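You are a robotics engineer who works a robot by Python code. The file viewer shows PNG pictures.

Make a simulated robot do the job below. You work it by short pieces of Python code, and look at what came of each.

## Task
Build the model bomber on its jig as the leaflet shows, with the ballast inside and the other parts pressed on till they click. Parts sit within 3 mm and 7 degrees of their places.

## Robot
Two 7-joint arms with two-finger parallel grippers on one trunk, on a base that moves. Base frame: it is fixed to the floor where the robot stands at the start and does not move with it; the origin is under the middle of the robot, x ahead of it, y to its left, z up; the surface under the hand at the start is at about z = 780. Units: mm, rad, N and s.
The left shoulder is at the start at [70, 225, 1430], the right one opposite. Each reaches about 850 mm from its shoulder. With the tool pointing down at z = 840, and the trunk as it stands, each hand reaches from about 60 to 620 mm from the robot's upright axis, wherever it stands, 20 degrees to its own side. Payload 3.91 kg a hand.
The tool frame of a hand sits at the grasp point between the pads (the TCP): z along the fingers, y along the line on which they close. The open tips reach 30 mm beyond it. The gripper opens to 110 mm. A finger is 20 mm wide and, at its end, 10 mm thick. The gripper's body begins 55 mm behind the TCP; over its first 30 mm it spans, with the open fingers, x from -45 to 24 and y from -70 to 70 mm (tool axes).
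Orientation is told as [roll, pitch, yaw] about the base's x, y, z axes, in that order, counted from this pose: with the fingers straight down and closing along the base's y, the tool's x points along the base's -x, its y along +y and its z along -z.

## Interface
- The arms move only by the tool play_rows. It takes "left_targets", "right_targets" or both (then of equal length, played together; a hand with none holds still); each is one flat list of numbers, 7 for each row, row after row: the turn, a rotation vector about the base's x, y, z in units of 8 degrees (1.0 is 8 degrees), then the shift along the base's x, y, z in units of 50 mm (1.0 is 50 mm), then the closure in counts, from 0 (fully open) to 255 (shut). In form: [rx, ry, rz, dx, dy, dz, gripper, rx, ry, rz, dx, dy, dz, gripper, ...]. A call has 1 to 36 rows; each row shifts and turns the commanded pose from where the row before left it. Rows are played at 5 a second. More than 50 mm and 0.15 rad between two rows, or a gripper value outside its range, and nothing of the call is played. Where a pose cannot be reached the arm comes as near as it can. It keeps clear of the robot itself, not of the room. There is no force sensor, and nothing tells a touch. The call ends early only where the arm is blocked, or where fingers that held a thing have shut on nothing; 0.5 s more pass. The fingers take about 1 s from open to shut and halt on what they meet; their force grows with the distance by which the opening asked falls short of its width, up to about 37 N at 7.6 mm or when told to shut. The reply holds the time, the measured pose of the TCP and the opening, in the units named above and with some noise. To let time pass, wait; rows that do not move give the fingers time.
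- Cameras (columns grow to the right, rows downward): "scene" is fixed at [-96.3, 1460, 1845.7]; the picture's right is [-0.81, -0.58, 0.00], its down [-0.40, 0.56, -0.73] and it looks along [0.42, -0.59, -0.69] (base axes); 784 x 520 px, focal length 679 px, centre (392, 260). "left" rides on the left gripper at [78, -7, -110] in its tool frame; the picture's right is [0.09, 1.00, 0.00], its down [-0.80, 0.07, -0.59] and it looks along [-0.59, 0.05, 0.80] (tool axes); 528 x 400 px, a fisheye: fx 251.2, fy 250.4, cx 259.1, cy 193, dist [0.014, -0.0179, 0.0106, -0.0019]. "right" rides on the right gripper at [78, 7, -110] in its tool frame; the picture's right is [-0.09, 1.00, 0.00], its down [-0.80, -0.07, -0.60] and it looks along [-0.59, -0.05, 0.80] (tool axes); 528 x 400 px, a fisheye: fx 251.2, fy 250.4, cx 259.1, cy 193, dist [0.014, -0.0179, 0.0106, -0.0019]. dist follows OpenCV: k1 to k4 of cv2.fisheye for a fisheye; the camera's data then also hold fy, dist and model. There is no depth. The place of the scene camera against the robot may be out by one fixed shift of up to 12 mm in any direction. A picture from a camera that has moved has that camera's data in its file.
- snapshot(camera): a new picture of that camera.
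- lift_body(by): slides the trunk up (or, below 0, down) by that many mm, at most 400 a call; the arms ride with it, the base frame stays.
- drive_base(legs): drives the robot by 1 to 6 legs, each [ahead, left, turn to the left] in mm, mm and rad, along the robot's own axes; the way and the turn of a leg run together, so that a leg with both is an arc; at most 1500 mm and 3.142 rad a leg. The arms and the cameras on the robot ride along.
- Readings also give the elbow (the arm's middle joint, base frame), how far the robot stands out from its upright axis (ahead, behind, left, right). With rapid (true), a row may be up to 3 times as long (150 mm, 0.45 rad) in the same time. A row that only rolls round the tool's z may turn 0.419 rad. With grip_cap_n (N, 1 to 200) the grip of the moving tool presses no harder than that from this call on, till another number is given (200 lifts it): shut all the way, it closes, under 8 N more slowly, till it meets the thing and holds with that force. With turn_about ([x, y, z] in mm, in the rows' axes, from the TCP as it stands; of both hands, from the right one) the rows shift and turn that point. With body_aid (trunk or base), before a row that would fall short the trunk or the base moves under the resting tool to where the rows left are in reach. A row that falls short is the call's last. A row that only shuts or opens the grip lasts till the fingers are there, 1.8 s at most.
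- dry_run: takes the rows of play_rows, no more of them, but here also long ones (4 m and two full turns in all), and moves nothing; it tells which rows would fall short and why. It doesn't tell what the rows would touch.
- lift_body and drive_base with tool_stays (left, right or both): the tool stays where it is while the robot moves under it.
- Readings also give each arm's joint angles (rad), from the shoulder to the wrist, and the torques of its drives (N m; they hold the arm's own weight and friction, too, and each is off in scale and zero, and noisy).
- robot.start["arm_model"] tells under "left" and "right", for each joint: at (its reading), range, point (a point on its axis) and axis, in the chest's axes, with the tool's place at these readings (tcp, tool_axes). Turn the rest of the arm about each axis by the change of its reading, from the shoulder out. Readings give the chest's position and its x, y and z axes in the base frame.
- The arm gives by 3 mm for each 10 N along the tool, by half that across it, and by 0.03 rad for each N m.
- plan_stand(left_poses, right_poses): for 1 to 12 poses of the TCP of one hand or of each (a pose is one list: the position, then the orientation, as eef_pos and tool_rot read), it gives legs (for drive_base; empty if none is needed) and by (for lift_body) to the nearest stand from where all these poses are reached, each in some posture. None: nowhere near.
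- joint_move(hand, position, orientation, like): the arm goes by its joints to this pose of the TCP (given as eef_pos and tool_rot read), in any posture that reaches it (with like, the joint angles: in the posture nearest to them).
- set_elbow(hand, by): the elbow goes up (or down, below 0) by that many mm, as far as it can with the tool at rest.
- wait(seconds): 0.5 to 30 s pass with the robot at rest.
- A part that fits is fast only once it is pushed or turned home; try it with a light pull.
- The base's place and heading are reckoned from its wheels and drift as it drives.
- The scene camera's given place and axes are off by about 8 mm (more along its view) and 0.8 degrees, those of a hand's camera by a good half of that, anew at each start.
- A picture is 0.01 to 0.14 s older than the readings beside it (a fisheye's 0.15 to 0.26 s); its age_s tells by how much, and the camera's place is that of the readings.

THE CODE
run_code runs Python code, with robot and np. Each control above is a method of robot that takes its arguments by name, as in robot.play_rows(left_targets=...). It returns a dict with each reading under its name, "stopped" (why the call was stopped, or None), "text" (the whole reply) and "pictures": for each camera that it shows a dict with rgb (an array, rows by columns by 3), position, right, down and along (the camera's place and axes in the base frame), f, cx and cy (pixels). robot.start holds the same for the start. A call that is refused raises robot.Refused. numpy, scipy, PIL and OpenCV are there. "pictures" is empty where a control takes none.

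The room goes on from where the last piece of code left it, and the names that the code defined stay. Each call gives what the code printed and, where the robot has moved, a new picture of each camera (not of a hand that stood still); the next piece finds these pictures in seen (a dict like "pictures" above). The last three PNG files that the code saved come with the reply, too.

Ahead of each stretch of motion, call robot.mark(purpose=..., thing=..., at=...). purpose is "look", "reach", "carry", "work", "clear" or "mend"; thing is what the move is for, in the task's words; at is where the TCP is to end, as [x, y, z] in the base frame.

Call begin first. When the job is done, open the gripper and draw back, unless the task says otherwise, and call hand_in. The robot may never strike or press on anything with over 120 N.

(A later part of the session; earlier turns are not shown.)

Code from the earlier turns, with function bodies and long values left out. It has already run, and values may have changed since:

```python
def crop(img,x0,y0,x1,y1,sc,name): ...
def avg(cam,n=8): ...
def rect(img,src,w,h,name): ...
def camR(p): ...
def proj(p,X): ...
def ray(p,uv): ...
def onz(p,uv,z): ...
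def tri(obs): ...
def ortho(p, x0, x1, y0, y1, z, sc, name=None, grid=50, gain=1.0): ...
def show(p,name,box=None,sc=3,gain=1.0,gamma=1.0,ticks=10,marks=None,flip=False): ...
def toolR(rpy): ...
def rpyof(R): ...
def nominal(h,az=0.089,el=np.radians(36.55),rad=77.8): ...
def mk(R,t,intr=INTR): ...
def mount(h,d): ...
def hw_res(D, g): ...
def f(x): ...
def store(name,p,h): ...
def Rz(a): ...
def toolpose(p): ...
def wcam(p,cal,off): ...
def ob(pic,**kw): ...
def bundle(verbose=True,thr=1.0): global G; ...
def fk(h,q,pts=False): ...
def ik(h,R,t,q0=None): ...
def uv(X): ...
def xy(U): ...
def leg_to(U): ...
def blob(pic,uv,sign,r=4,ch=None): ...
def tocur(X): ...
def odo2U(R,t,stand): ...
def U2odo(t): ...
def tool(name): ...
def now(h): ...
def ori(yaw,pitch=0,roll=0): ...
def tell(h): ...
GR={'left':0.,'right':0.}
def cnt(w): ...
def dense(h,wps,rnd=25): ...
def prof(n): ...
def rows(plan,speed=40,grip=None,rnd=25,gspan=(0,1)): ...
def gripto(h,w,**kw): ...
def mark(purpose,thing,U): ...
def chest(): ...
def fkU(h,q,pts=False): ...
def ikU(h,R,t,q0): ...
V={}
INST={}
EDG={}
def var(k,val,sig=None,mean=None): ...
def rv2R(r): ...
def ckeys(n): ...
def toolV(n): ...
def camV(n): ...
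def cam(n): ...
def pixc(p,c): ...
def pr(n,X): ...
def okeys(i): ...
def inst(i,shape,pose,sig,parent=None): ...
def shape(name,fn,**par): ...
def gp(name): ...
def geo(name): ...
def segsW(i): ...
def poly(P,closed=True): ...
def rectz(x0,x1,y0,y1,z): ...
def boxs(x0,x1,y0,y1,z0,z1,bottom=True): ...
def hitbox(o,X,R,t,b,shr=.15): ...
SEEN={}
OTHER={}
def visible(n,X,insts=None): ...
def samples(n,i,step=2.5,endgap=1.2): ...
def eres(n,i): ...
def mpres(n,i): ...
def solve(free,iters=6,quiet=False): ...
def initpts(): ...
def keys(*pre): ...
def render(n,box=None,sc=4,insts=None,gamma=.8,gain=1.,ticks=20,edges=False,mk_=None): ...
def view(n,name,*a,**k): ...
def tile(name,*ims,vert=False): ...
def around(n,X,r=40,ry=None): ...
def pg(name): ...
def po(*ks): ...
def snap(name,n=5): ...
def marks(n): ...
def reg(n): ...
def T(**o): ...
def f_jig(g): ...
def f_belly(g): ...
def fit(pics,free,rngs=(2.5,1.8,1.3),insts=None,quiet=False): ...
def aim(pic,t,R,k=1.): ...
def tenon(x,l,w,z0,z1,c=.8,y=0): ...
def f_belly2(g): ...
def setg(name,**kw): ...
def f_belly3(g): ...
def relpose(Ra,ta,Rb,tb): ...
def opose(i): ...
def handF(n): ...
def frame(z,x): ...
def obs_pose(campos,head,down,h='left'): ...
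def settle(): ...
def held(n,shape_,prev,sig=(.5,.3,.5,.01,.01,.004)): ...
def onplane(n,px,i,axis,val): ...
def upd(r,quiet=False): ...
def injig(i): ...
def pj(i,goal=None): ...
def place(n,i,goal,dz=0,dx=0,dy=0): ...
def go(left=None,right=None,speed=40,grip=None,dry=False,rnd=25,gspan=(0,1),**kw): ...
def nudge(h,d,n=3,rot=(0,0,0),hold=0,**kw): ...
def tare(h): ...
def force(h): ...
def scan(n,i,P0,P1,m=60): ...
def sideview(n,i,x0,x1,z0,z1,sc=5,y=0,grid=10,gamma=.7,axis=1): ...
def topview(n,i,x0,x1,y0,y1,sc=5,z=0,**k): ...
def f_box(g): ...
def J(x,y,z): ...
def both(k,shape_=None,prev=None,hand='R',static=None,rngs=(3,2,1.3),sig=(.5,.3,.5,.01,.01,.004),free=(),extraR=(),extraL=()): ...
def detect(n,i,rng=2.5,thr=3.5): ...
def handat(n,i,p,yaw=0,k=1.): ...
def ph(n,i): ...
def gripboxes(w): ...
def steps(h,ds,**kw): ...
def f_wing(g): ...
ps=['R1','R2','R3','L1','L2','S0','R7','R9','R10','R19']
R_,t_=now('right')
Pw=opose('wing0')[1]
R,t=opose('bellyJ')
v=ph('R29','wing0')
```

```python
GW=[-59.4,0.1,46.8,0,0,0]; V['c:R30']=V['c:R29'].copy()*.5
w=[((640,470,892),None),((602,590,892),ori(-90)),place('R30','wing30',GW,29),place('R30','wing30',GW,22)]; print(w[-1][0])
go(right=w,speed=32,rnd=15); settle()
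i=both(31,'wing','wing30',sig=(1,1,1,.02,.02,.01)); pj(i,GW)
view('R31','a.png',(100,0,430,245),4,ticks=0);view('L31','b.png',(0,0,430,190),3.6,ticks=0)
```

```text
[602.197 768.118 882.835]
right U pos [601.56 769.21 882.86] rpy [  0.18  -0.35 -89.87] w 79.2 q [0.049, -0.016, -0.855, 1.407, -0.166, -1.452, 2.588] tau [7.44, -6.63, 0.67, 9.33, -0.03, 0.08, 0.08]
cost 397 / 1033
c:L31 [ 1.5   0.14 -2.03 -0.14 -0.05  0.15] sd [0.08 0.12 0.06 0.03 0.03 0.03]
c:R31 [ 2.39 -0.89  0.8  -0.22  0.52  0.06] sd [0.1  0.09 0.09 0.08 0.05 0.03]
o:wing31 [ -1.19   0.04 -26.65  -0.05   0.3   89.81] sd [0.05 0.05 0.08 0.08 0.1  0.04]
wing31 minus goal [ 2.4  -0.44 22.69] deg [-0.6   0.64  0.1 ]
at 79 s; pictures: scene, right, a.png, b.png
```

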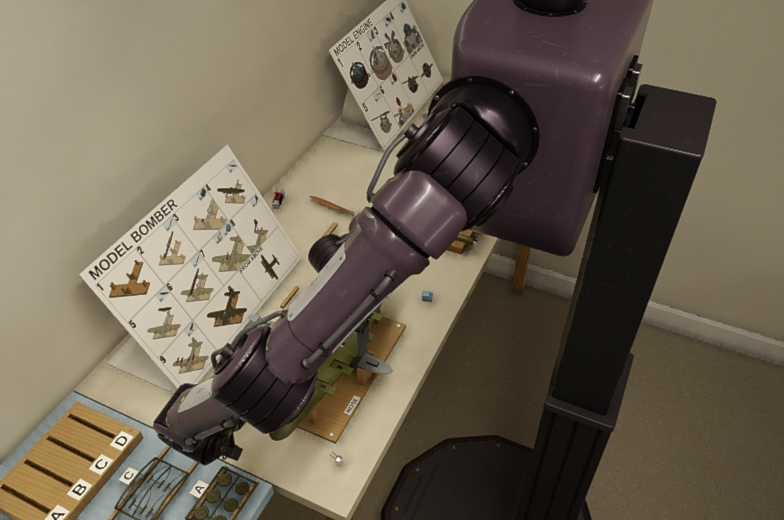

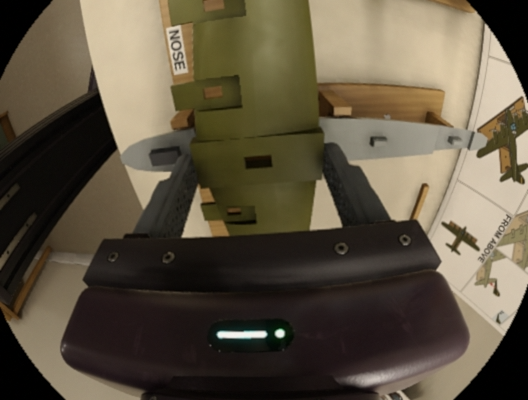

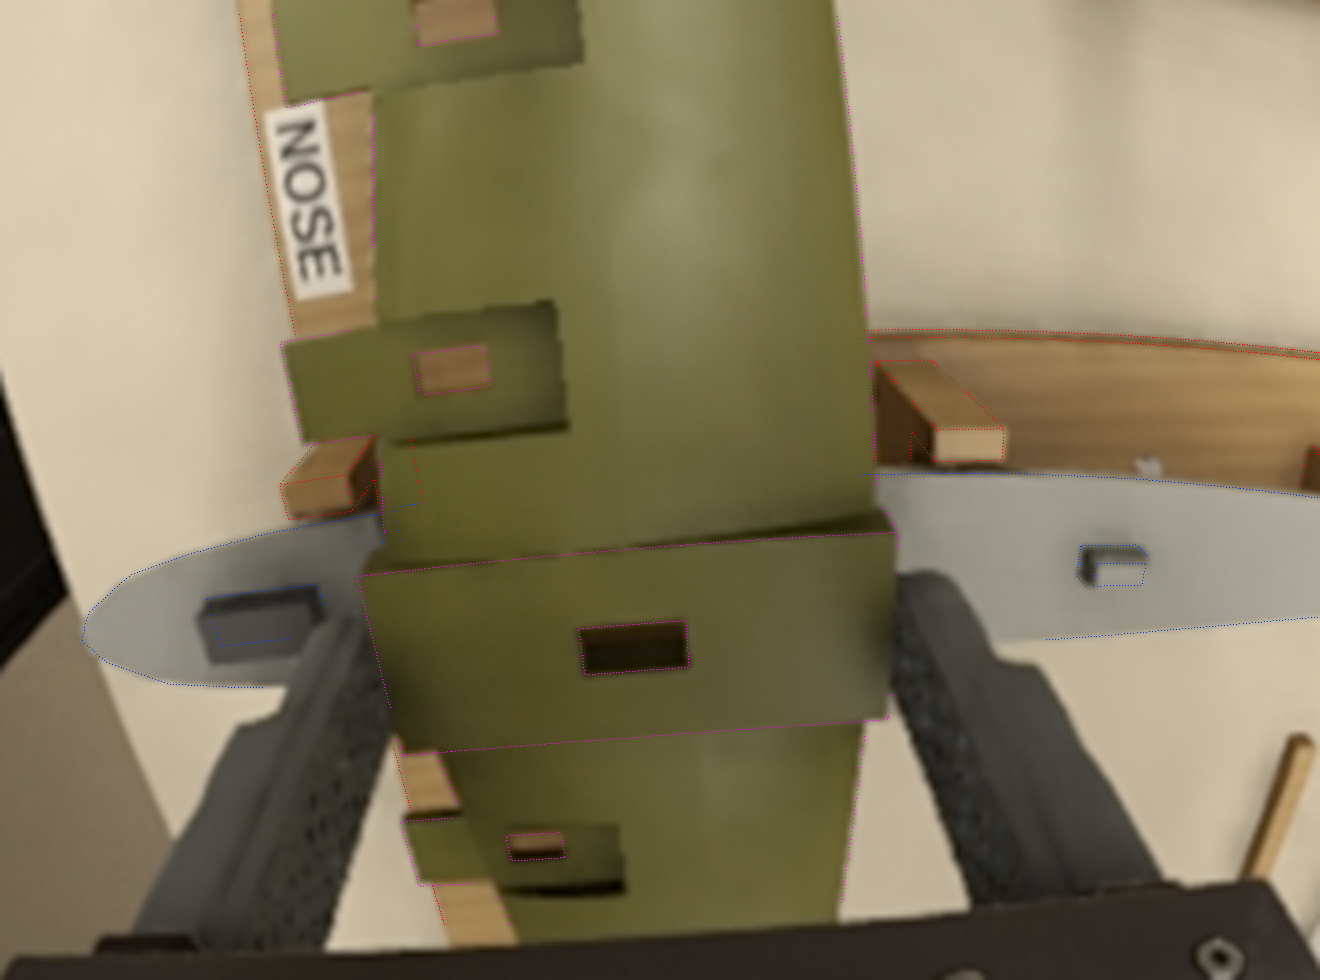

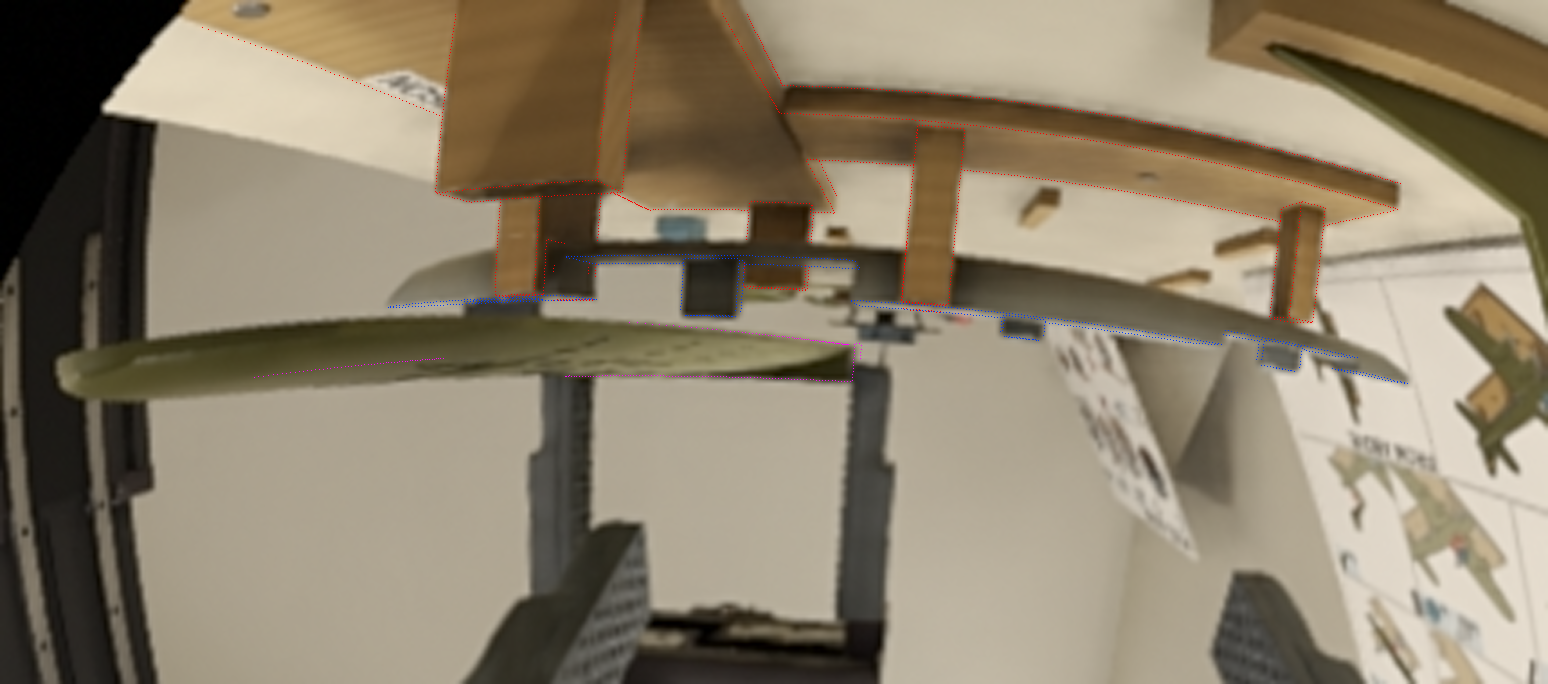

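```python
go(right=[place('R31',i,GW,19.5),place('R31',i,GW,17.3)],speed=3,rnd=1); settle()
i=both(32,'wing','wing31',sig=(.5,.5,.5,.01,.01,.005)); v=pj(i,GW)
```

```text
right U pos [600.37 768.67 877.86] rpy [  0.43  -0.08 -89.62] w 79.2 q [0.051, -0.009, -0.869, 1.401, -0.161, -1.433, 2.595] tau [8.01, -7.37, 0.66, 8.85, -0.01, 0.05, 0.01]
cost 449 / 1051
c:L32 [ 1.41  0.38 -2.04 -0.17 -0.08  0.15] sd [0.08 0.13 0.06 0.03 0.03 0.03]
c:R32 [ 1.25 -0.18  0.91 -0.15  0.35 -0.15] sd [0.09 0.08 0.09 0.07 0.04 0.03]
o:wing32 [ -1.1    0.07 -26.79   0.18   0.62  89.75] sd [0.05 0.05 0.08 0.07 0.09 0.04]
wing32 minus goal [ 0.33  0.04 17.91] deg [-0.04  0.53  0.07]
at 81 s; pictures: scene, right
```

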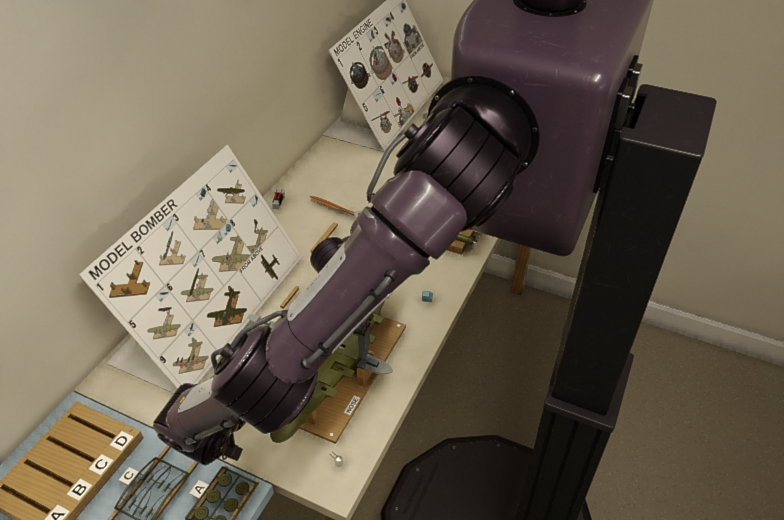

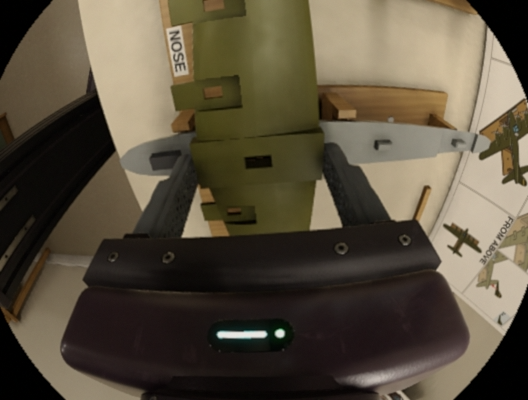

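```python
tare('right')
steps('right',[(-.25,0,-1.2,0,-.3,0),(0,0,-2),(0,0,-2.5),(0,0,-2.5),(0,0,-2),(0,0,-1.3),(0,0,0)])
i=both(33,'wing','wing32',sig=(.5,.5,.5,.01,.01,.005)); v=pj(i,GW)
view('R33','a.png',(100,60,430,245),4,ticks=0);view('L33','b.png',(0,20,430,150),3.6,ticks=0)
```

```text
right U pos [600.27 767.97 866.56] rpy [  0.54   0.28 -89.8 ] w 79.2 q [0.052, -0.012, -0.871, 1.363, -0.152, -1.393, 2.588] tau [7.22, -7.81, 0.34, 8.37, -0.23, 0.39, -0.02]
force by hand [ 0.2  2.3 -2.9]
cost 444 / 1025
c:L33 [ 1.58  0.02 -1.54  0.01 -0.01  0.17] sd [0.1  0.17 0.1  0.04 0.03 0.05]
c:R33 [ 1.1   0.74  1.69 -0.13  0.43  0.17] sd [0.08 0.06 0.08 0.06 0.04 0.03]
o:wing33 [ -1.12   0.01 -26.6    0.14   0.48  89.76] sd [0.05 0.05 0.08 0.07 0.09 0.04]
wing33 minus goal [-0.11  0.37  7.39] deg [0.29 0.38 0.24]
at 82 s; pictures: scene, right, a.png, b.png
```

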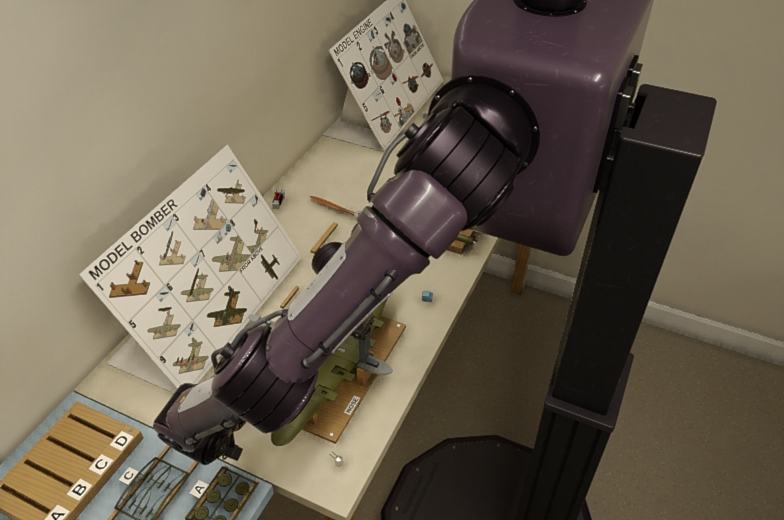

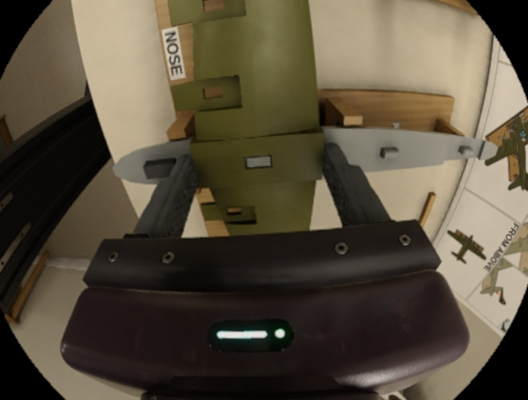

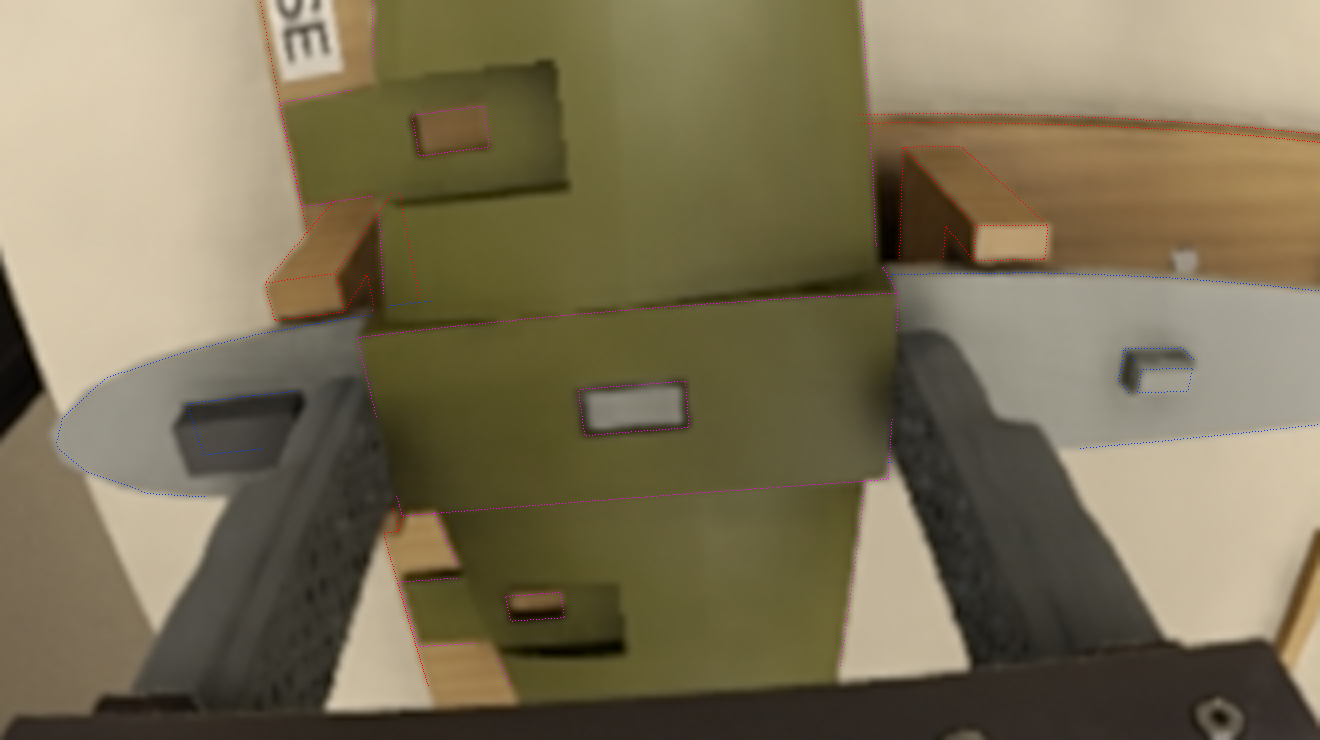

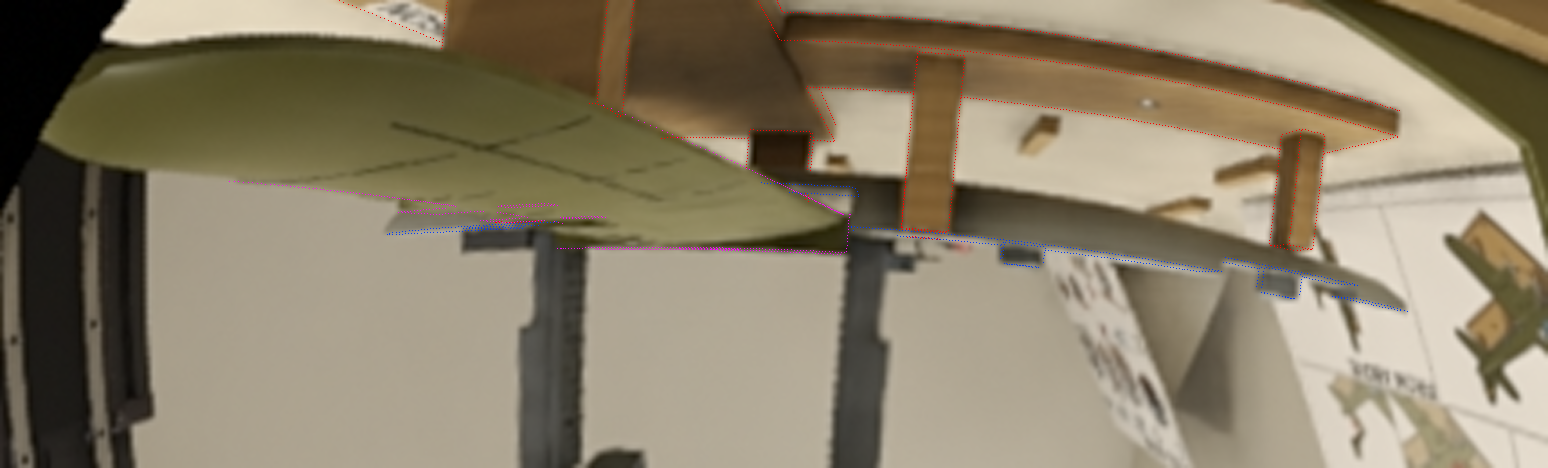

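```python
steps('right',[(0,-.2,-1.5,-.2,0,-.15),(0,0,0)])
gripto('right',84); force('right')
inst('wingJ','wing',GW,[.6,.6,5,.03,.03,.02],'jig')
def zscan(n,i,zs):
    z0=V['o:'+i][2]; out=[]
    for z in zs:
        V['o:'+i][2]=z0+z; detect(n,i,1.0); out.append(np.sum(np.exp(-.5*eres(n,i)**2)) if (n,i) in EDG else 0)
    V['o:'+i][2]=z0+zs[int(np.argmax(out))]; EDG.pop((n,i),None); return np.round(out)
both(34); SEEN['R34'].append('wingJ');SEEN['L34'].append('wingJ'); print(zscan('R34','wingJ',np.arange(-1,8.)))
fit(['R34','L34'],['o:wingJ','c:R34','c:L34'],(2,1.3)); pj('wingJ',GW); ph('R34','jig')
view('R34','a.png',(100,60,430,245),4,ticks=0);view('L34','b.png',(0,20,430,150),3.6,ticks=0)
```

```text
right U pos [600.   770.18 867.07] rpy [  0.75  -0.04 -90.08] w 79.2 q [0.058, -0.012, -0.88, 1.361, -0.145, -1.395, 2.594] tau [6.87, -6.73, 0.87, 8.15, 0.05, 0.52, 0.05]
force by hand [ 1.7  1.9 -4.9]
right U pos [599.31 768.32 865.88] rpy [  0.53   0.12 -89.91] w 84.1 q [0.056, -0.014, -0.873, 1.36, -0.148, -1.395, 2.59] tau [6.95, -5.8, 0.35, 6.58, 0.11, 0.47, 0.09]
force by hand [ 1.9  1.8 -8.5]
cost 388 / 770
c:L34 [ 2.15 -0.23 -1.53  0.11  0.06  0.24] sd [0.11 0.19 0.1  0.04 0.03 0.05]
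c:R34 [ 1.67  0.34  1.28 -0.18  0.36  0.3 ] sd [0.07 0.07 0.09 0.07 0.04 0.03]
[ 96. 118. 138. 107.  81.  66.  57.  35.  33.]
cost 435 / 990
wingJ minus goal [ 0.51 -0.02  0.92] deg [0.13 0.06 0.17]
hand in jig [-59.82  -0.73  79.88] [  0.1   -0.02 -89.52]
at 84 s; pictures: scene, right, a.png, b.png
```

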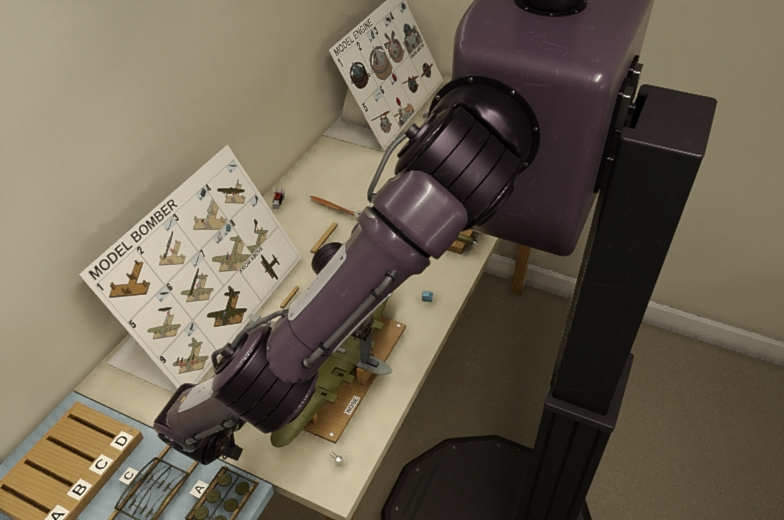

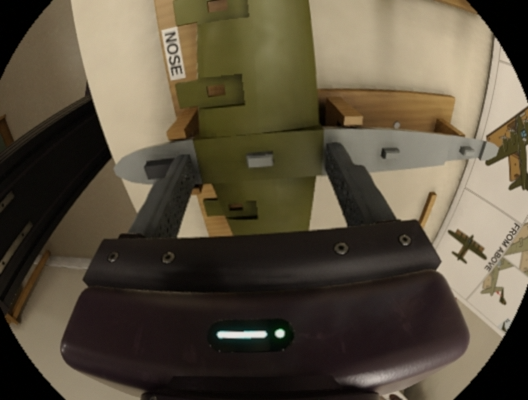

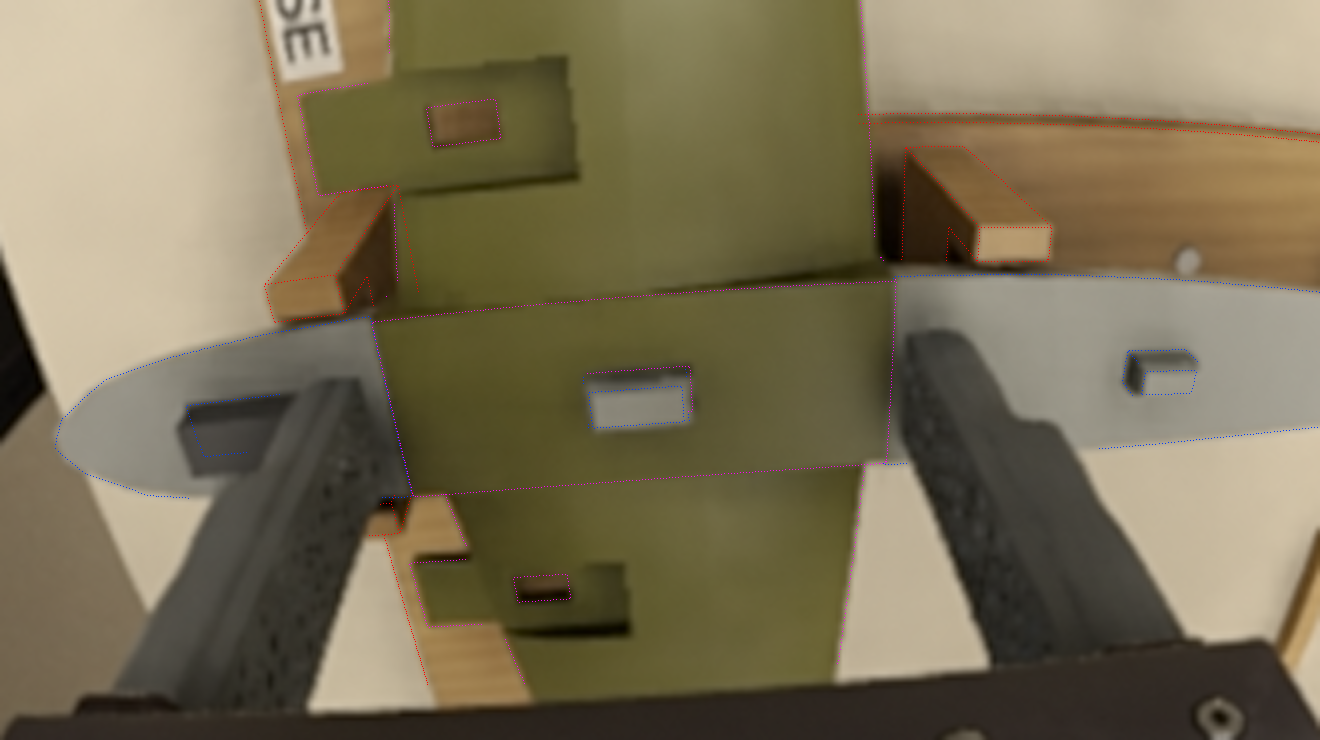

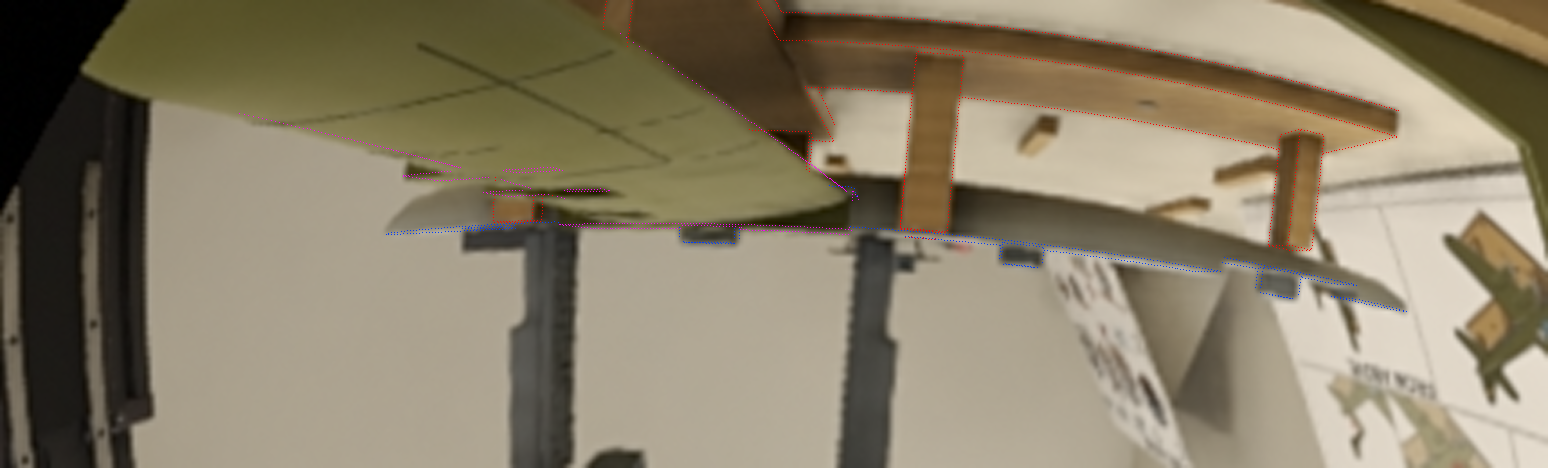

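```python
mark('work','press the wing till it clicks',J(-59.4,0,79))
GR['right']=cnt(84); steps('right',[(0,0,3),(0,0,4)])
gripto('right',34); settle(); tare('right')
def state(k,insts,sig=(1,1,2,.03,.03,.02),base=('jig',),shape_=None,prev=None,hand='R',**kw):
    new=[]
    for j in insts:
        nm='%s_%d'%(j,k); inst(nm,INST[j][0],injig(j),sig,'jig'); new.append(nm)
    i=both(k,shape_,prev,hand,static=list(base)+new,free=['o:'+j for j in new],**kw)
    for j in new: pj(j)
    if len(new)>1: v=relpose(*opose(new[0]),*opose(new[-1])); print('rel',np.round(v[:3],2),np.round(np.degrees(v[3:]),2))
    return i
state(35,['bellyJ','wingJ']); ph('R35','jig')
steps('right',[(0,0,-3),(0,0,-3),(0,0,-3),(0,0,-2.5),(0,0,-2),(0,0,0),(0,0,0)])
state(36,['bellyJ','wingJ']); ph('R36','jig')
tile('a.png',*[sideview(n,'jig',-175,60,20,62,6.5) for n in ('L34','L35','L36')],vert=True)
```

```text
right U pos [599.48 768.37 870.64] rpy [  1.09   0.18 -90.18] w 84.1 q [0.051, -0.002, -0.885, 1.388, -0.14, -1.403, 2.595] tau [7.85, -6.56, 0.45, 8.8, 0.01, 0.07, 0.06]
force by hand [ 0.4  0.  -1. ]
right U pos [601.26 769.54 870.66] rpy [  0.88   0.04 -89.98] w 34.0 q [0.054, -0.007, -0.883, 1.381, -0.138, -1.405, 2.594] tau [7.39, -6.98, 0.59, 8.71, -0.05, 0.0, -0.01]
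cost 418 / 1008
c:L35 [ 1.39 -0.06 -1.43  0.    0.    0.23] sd [0.12 0.2  0.15 0.06 0.04 0.05]
c:R35 [-0.58 -0.36  0.94  0.02  0.14 -0.2 ] sd [0.08 0.09 0.1  0.07 0.05 0.04]
bellyJ_35 in jig [-19.02   0.27  47.57] deg [ 1.02  0.03 -0.61]
wingJ_35 in jig [-58.91   0.33  47.77] deg [ 0.5   0.43 -0.3 ]
rel [-39.89  -0.36   0.19] [-0.52  0.41  0.3 ]
hand in jig [-60.35  -0.32  84.13] [  0.74   0.06 -90.07]
right U pos [600.   768.81 865.51] rpy [  0.24  -0.03 -90.  ] w 34.4 q [0.059, -0.024, -0.867, 1.346, -0.141, -1.398, 2.58] tau [4.52, -5.67, 0.18, 3.84, -0.13, 1.63, 0.02]
force by hand [  4.2   7.8 -20.4]
cost 424 / 1040
c:L36 [ 1.45 -0.06 -1.4  -0.02 -0.01  0.22] sd [0.12 0.2  0.15 0.06 0.04 0.05]
c:R36 [ 1.27 -0.2   1.29  0.14  0.07 -0.24] sd [0.08 0.08 0.1  0.07 0.05 0.04]
bellyJ_36 in jig [-19.03   0.56  47.55] deg [ 1.26 -0.04 -0.68]
wingJ_36 in jig [-58.99   0.61  47.04] deg [ 0.28 -0.02 -0.24]
rel [-39.96  -0.43  -0.47] [-0.98  0.03  0.44]
hand in jig [-59.65  -0.83  79.34] [  0.17   0.11 -90.14]
at 87 s; pictures: scene, right, a.png
```

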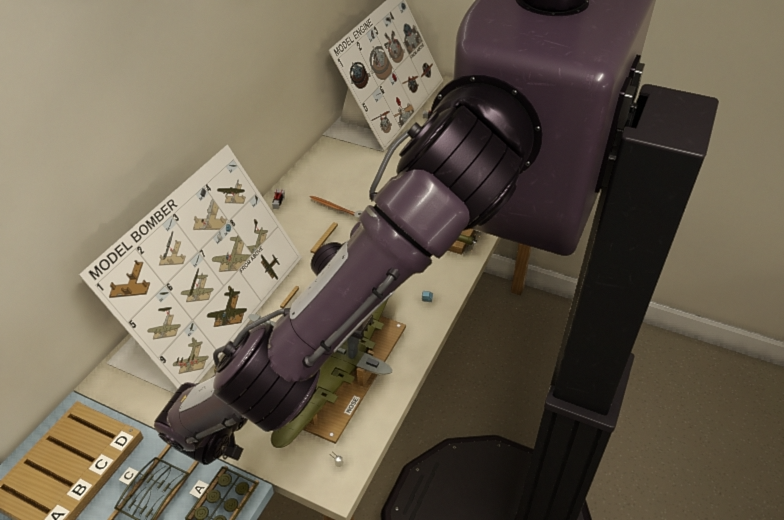

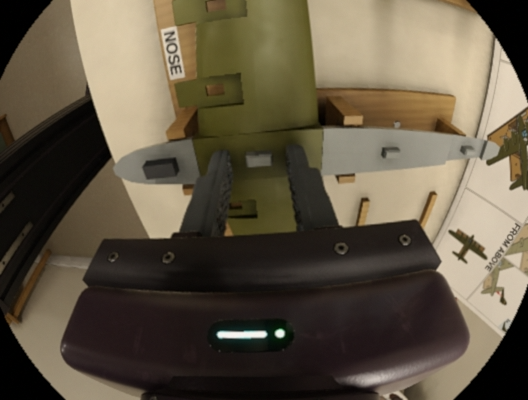

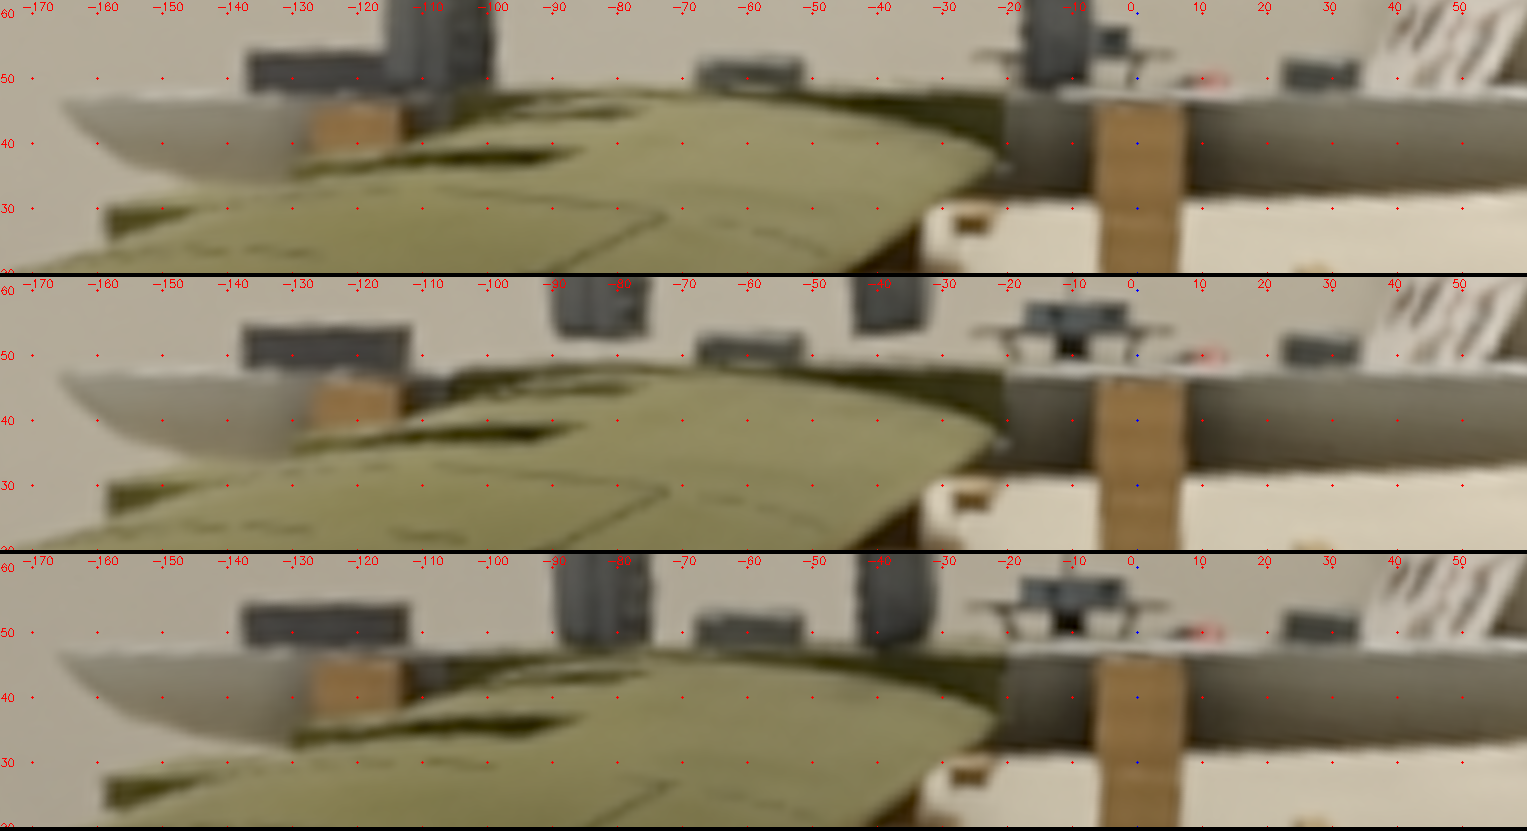

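```python
steps('right',[(0,0,4),(0,0,6),(0,0,6),(0,0,4)]); settle()
state(37,['bellyJ','wingJ']); ph('R37','jig')
tile('a.png',*[sideview(n,'jig',-175,60,20,62,6.5) for n in ('L35','L36','L37')],vert=True)
```

```text
right U pos [600.55 769.63 879.11] rpy [  0.86   0.07 -90.03] w 33.6 q [0.047, -0.005, -0.88, 1.407, -0.129, -1.428, 2.581] tau [7.56, -7.38, 0.85, 9.42, -0.02, -0.14, -0.02]
force by hand [-0.4 -0.6  2.3]
cost 404 / 975
c:L37 [ 1.47  0.11 -1.39 -0.03  0.01  0.21] sd [0.12 0.2  0.15 0.06 0.04 0.05]
c:R37 [ 0.2  -0.37 -0.04  0.17  0.03 -0.29] sd [0.09 0.1  0.11 0.08 0.05 0.04]
bellyJ_37 in jig [-19.05   0.41  47.48] deg [ 0.99 -0.06 -0.61]
wingJ_37 in jig [-58.97   0.42  46.93] deg [ 0.42  0.23 -0.21]
rel [-39.92  -0.42  -0.5 ] [-0.57  0.29  0.39]
hand in jig [-60.09  -0.35  92.09] [  0.85   0.26 -90.22]
at 89 s; pictures: scene, right, a.png
```

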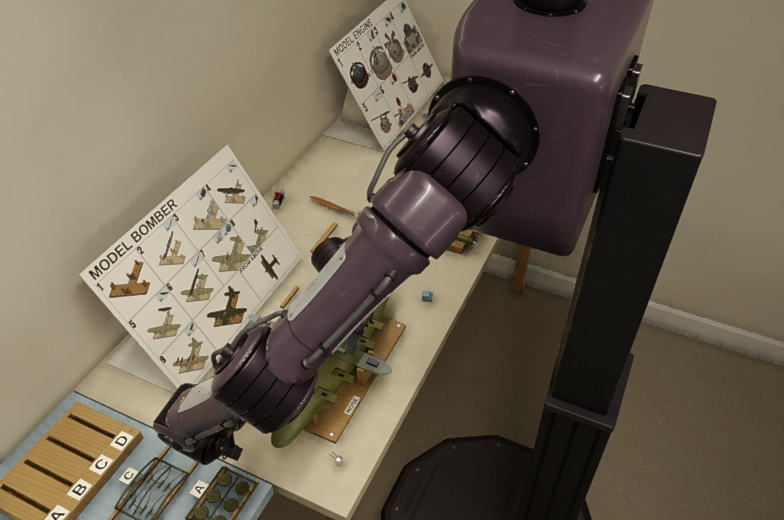

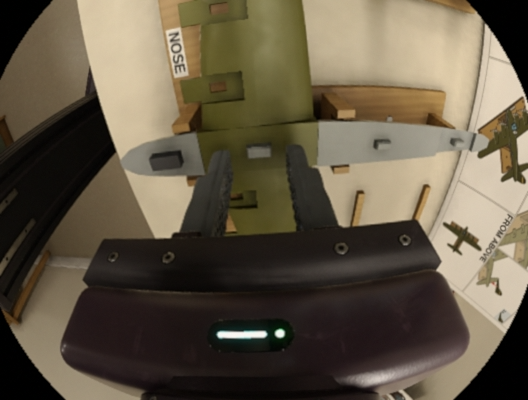

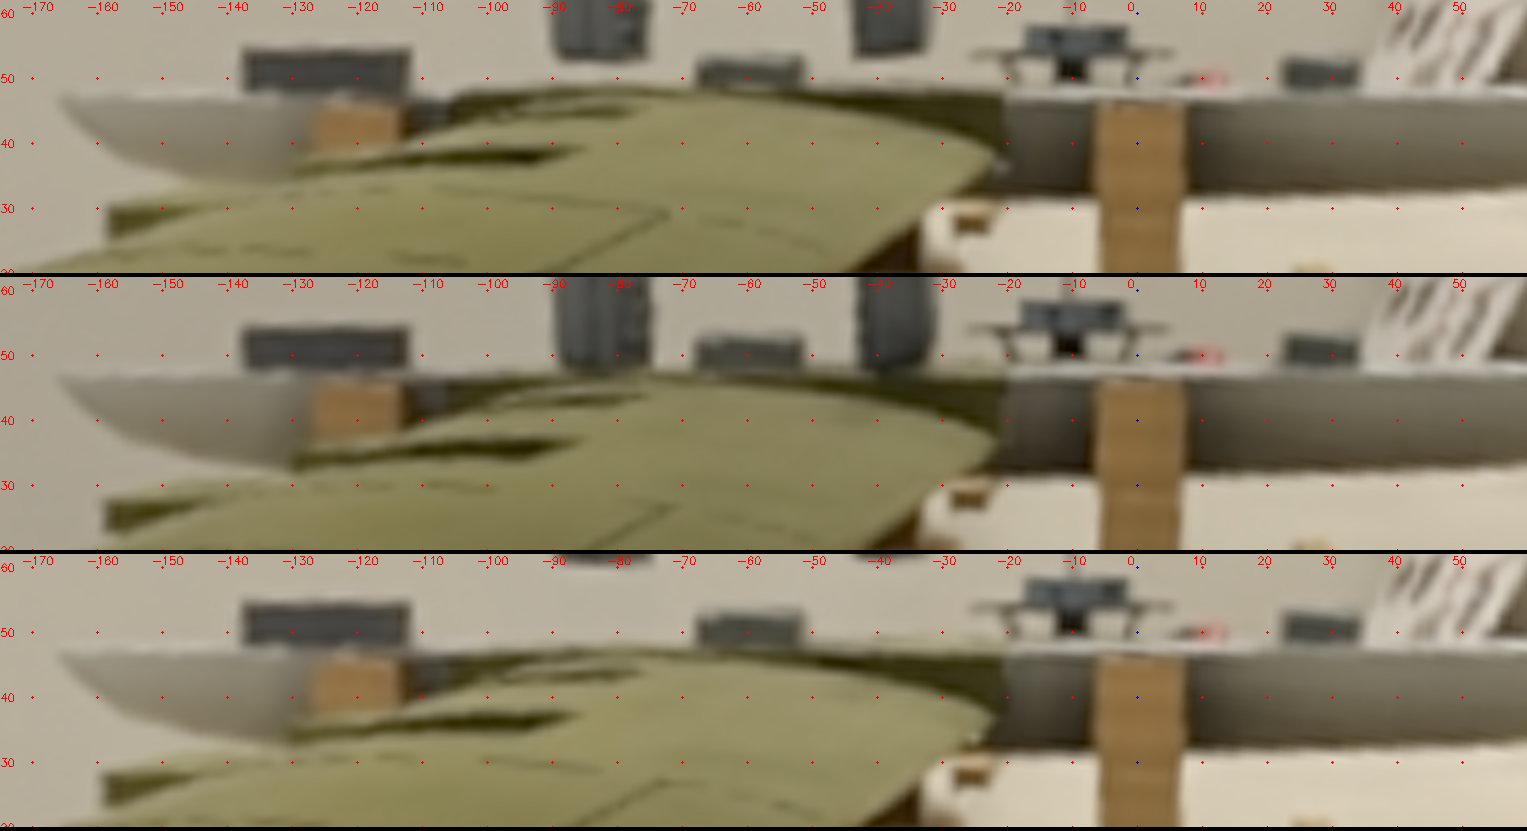

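```python
V['o:wingJ']=V['o:wingJ_37'].copy(); V['o:wingJ'][3:5]=0; V['o:bellyJ']=np.array([-19.05,.3,47.15,0,0,np.radians(-.4)])
w=[handat('R37','wingJ',(-4.4,-44,44),-90),handat('R37','wingJ',(-4.4,-44,17),-90)]
mark('work','light pull on the wing',w[-1][0])
go(right=w,speed=11,grip={'right':96},rnd=8); settle()
state(38,['bellyJ','wingJ']); ph('R38','wingJ_38')
view('R38','a.png',(100,20,430,245),3,ticks=0)
```

```text
right U pos [596.31 726.68 849.01] rpy [  0.32  -0.4  -90.05] w 96.1 q [-0.009, 0.065, -0.813, 1.415, -0.134, -1.36, 2.52] tau [7.29, -5.96, 0.94, 8.4, -0.15, 0.11, -0.04]
cost 559 / 1245
c:L38 [ 1.62  0.34 -1.34 -0.05  0.05  0.18] sd [0.11 0.2  0.14 0.06 0.04 0.05]
c:R38 [ 0.25 -0.83  0.73 -0.06  0.18 -0.25] sd [0.06 0.05 0.1  0.07 0.04 0.03]
bellyJ_38 in jig [-19.09   0.31  47.48] deg [ 1.82  0.04 -0.64]
wingJ_38 in jig [-58.97   0.64  46.95] deg [ 0.41  0.03 -0.22]
rel [-39.88  -0.13  -0.55] [-1.41  0.    0.42]
hand in wingJ_38 [ -4.86 -43.9   15.78] [  0.19  -0.84 -89.97]
at 92 s; pictures: scene, right, a.png
```

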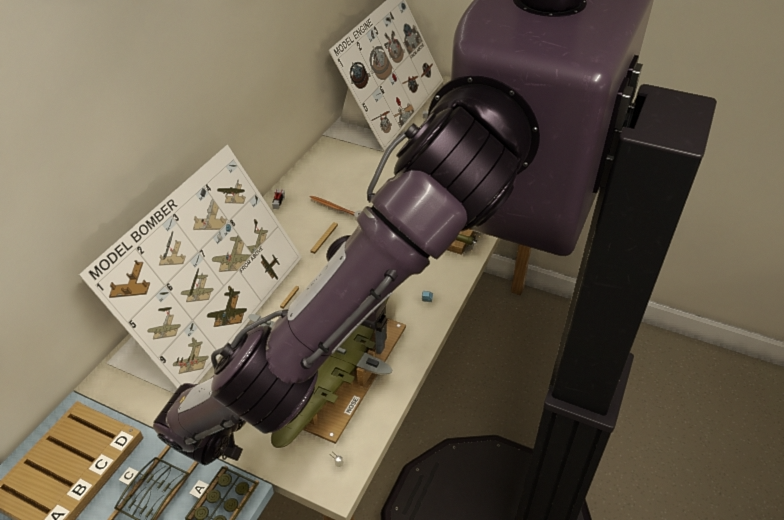

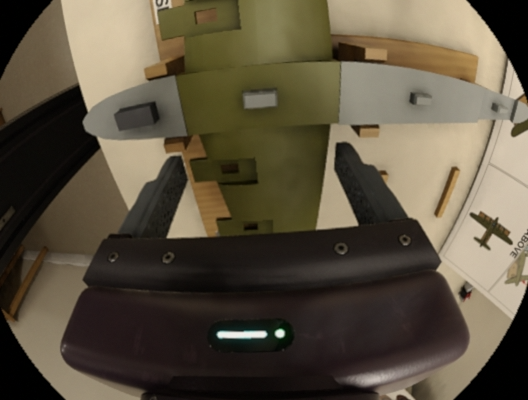

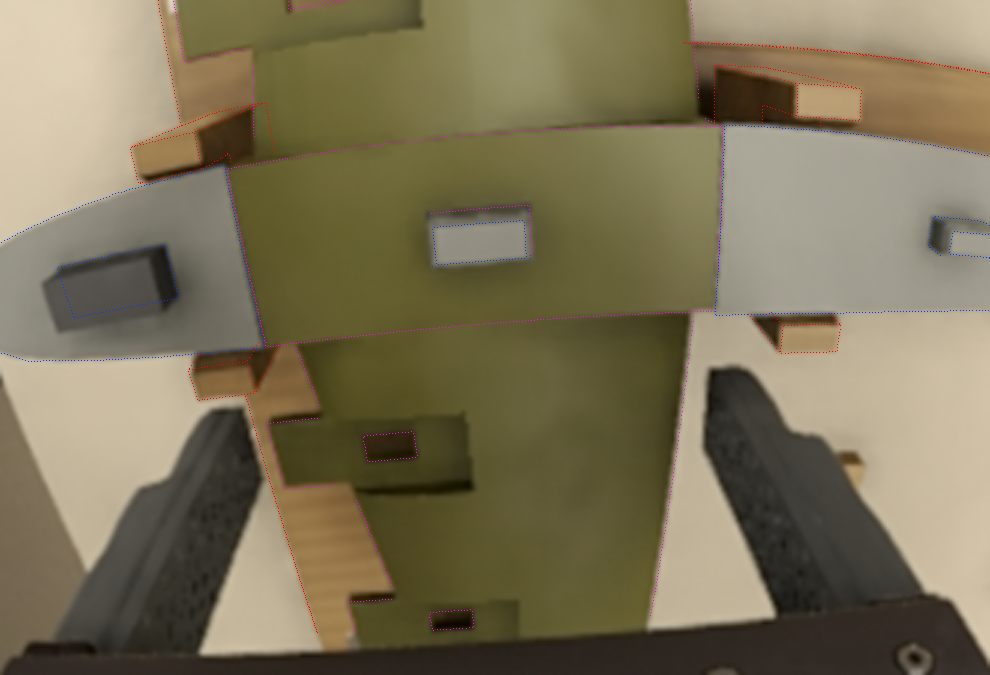

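```python
tare('right'); gripto('right',0,grip_cap_n=10); force('right')
steps('right',[(0,0,1.5),(0,0,2),(0,0,0)])
state(39,['bellyJ','wingJ'],sig=(1,1,4,.03,.03,.02),rngs=(4,3,2,1.3))
tile('a.png',*[sideview(n,'jig',-175,160,20,62,4.6) for n in ('L38','L39')],vert=True)
```

```text
right U pos [596.29 727.1  849.05] rpy [  0.23  -0.28 -90.04] w 83.3 q [-0.01, 0.063, -0.81, 1.415, -0.136, -1.36, 2.519] tau [7.72, -6.31, 0.78, 9.22, -0.09, 0.02, -0.04]
force by hand [-0.1 -0.   2.2]
right U pos [595.78 726.37 851.71] rpy [  0.09  -0.31 -90.05] w 83.3 q [-0.012, 0.063, -0.806, 1.424, -0.136, -1.368, 2.515] tau [7.68, -6.16, 0.31, 8.93, 0.03, -0.07, 0.04]
force by hand [-0.4 -0.2  1.9]
cost 573 / 1253
c:L39 [ 1.68  0.25 -1.08  0.09  0.06  0.11] sd [0.12 0.21 0.14 0.06 0.04 0.06]
c:R39 [ 1.04 -0.53  0.63 -0.12  0.17 -0.16] sd [0.06 0.05 0.1  0.06 0.04 0.03]
bellyJ_39 in jig [-19.66  -0.4   50.21] deg [ 1.89 -0.08 -0.55]
wingJ_39 in jig [-59.84  -0.07  49.69] deg [-0.14 -0.97 -0.06]
rel [-40.18  -0.07  -0.47] [-2.02 -0.87  0.5 ]
at 95 s; pictures: scene, right, a.png
```

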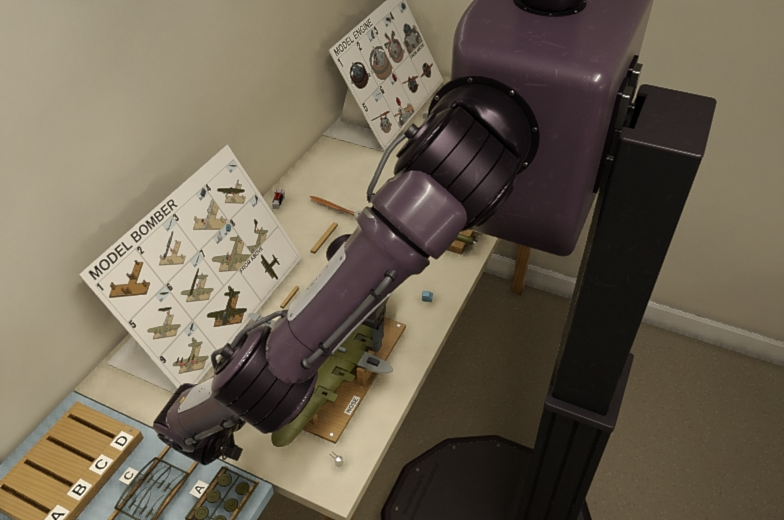

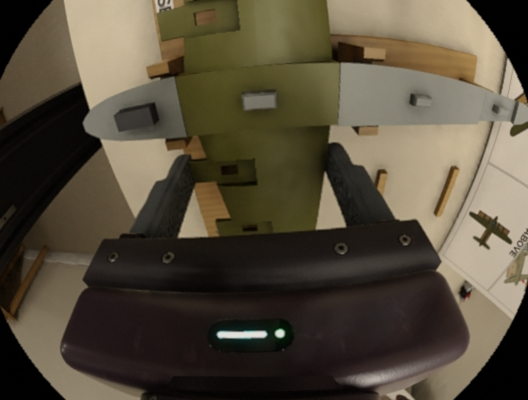

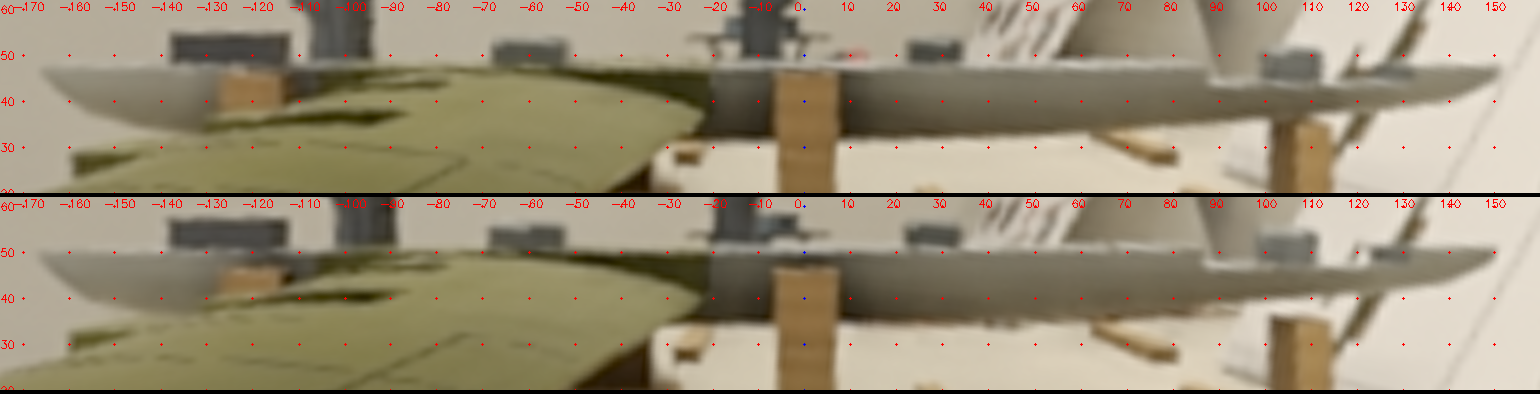

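```python
steps('right',[(0,0,-2),(0,0,-2),(0,0,0)])
mark('clear','wing',now('right')[1]+[0,0,80])
gripto('right',96)
R0c=cam('R0'); S=cam('S0')
print('table corner',onz(R0c,(92.5,158),779.8),'edge',onz(R0c,(113,195),779.8),onz(S,(500,86.5),779.8))
print('skirting floor',onz(R0c,(166,0),0),onz(R0c,(192,72),0),onz(S,(560,299),0),onz(S,(500,276),0))
print('shell nose',tri([(R0c,(131,166.5)),(S,(548.8,111.3))]),onz(S,(446.6,91.5),782),onz(S,(548.8,111.3),781))
I3=(np.eye(3),np.zeros(3))
tile('a.png',topview('R0',I3,470,740,-350,20,3,z=782,grid=20),topview('S0',I3,470,840,-350,20,2.2,z=784,grid=20))
```

```text
right U pos [597.72 725.21 848.55] rpy [  0.02  -0.19 -89.9 ] w 83.3 q [-0.01, 0.059, -0.803, 1.412, -0.138, -1.36, 2.51] tau [6.68, -5.21, 0.94, 7.96, 0.02, -0.17, 0.08]
force by hand [-0.3 -1.  -0.6]
right U pos [596.6  726.29 848.12] rpy [ -0.03  -0.31 -89.93] w 96.3 q [-0.009, 0.058, -0.805, 1.407, -0.136, -1.36, 2.512] tau [6.8, -4.83, 0.4, 9.23, -0.04, -0.02, 0.02]
table corner [ 456.814 -372.41   779.8  ] edge [ 541.526 -378.782  779.8  ] [ 674.247 -378.431  779.8  ]
skirting floor [  85.59  -365.229    0.   ] [ 445.934 -366.607    0.   ] [ 346.267 -353.254    0.   ] [ 584.785 -373.232    0.   ]
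shell nose (array([ 499.309, -303.407,  779.376]), [array([0.1, 0.3]), array([0.2, 0.1])]) [ 809.829 -278.11   782.   ] [ 499.428 -301.164  781.   ]
at 96 s; pictures: scene, right, a.png
```

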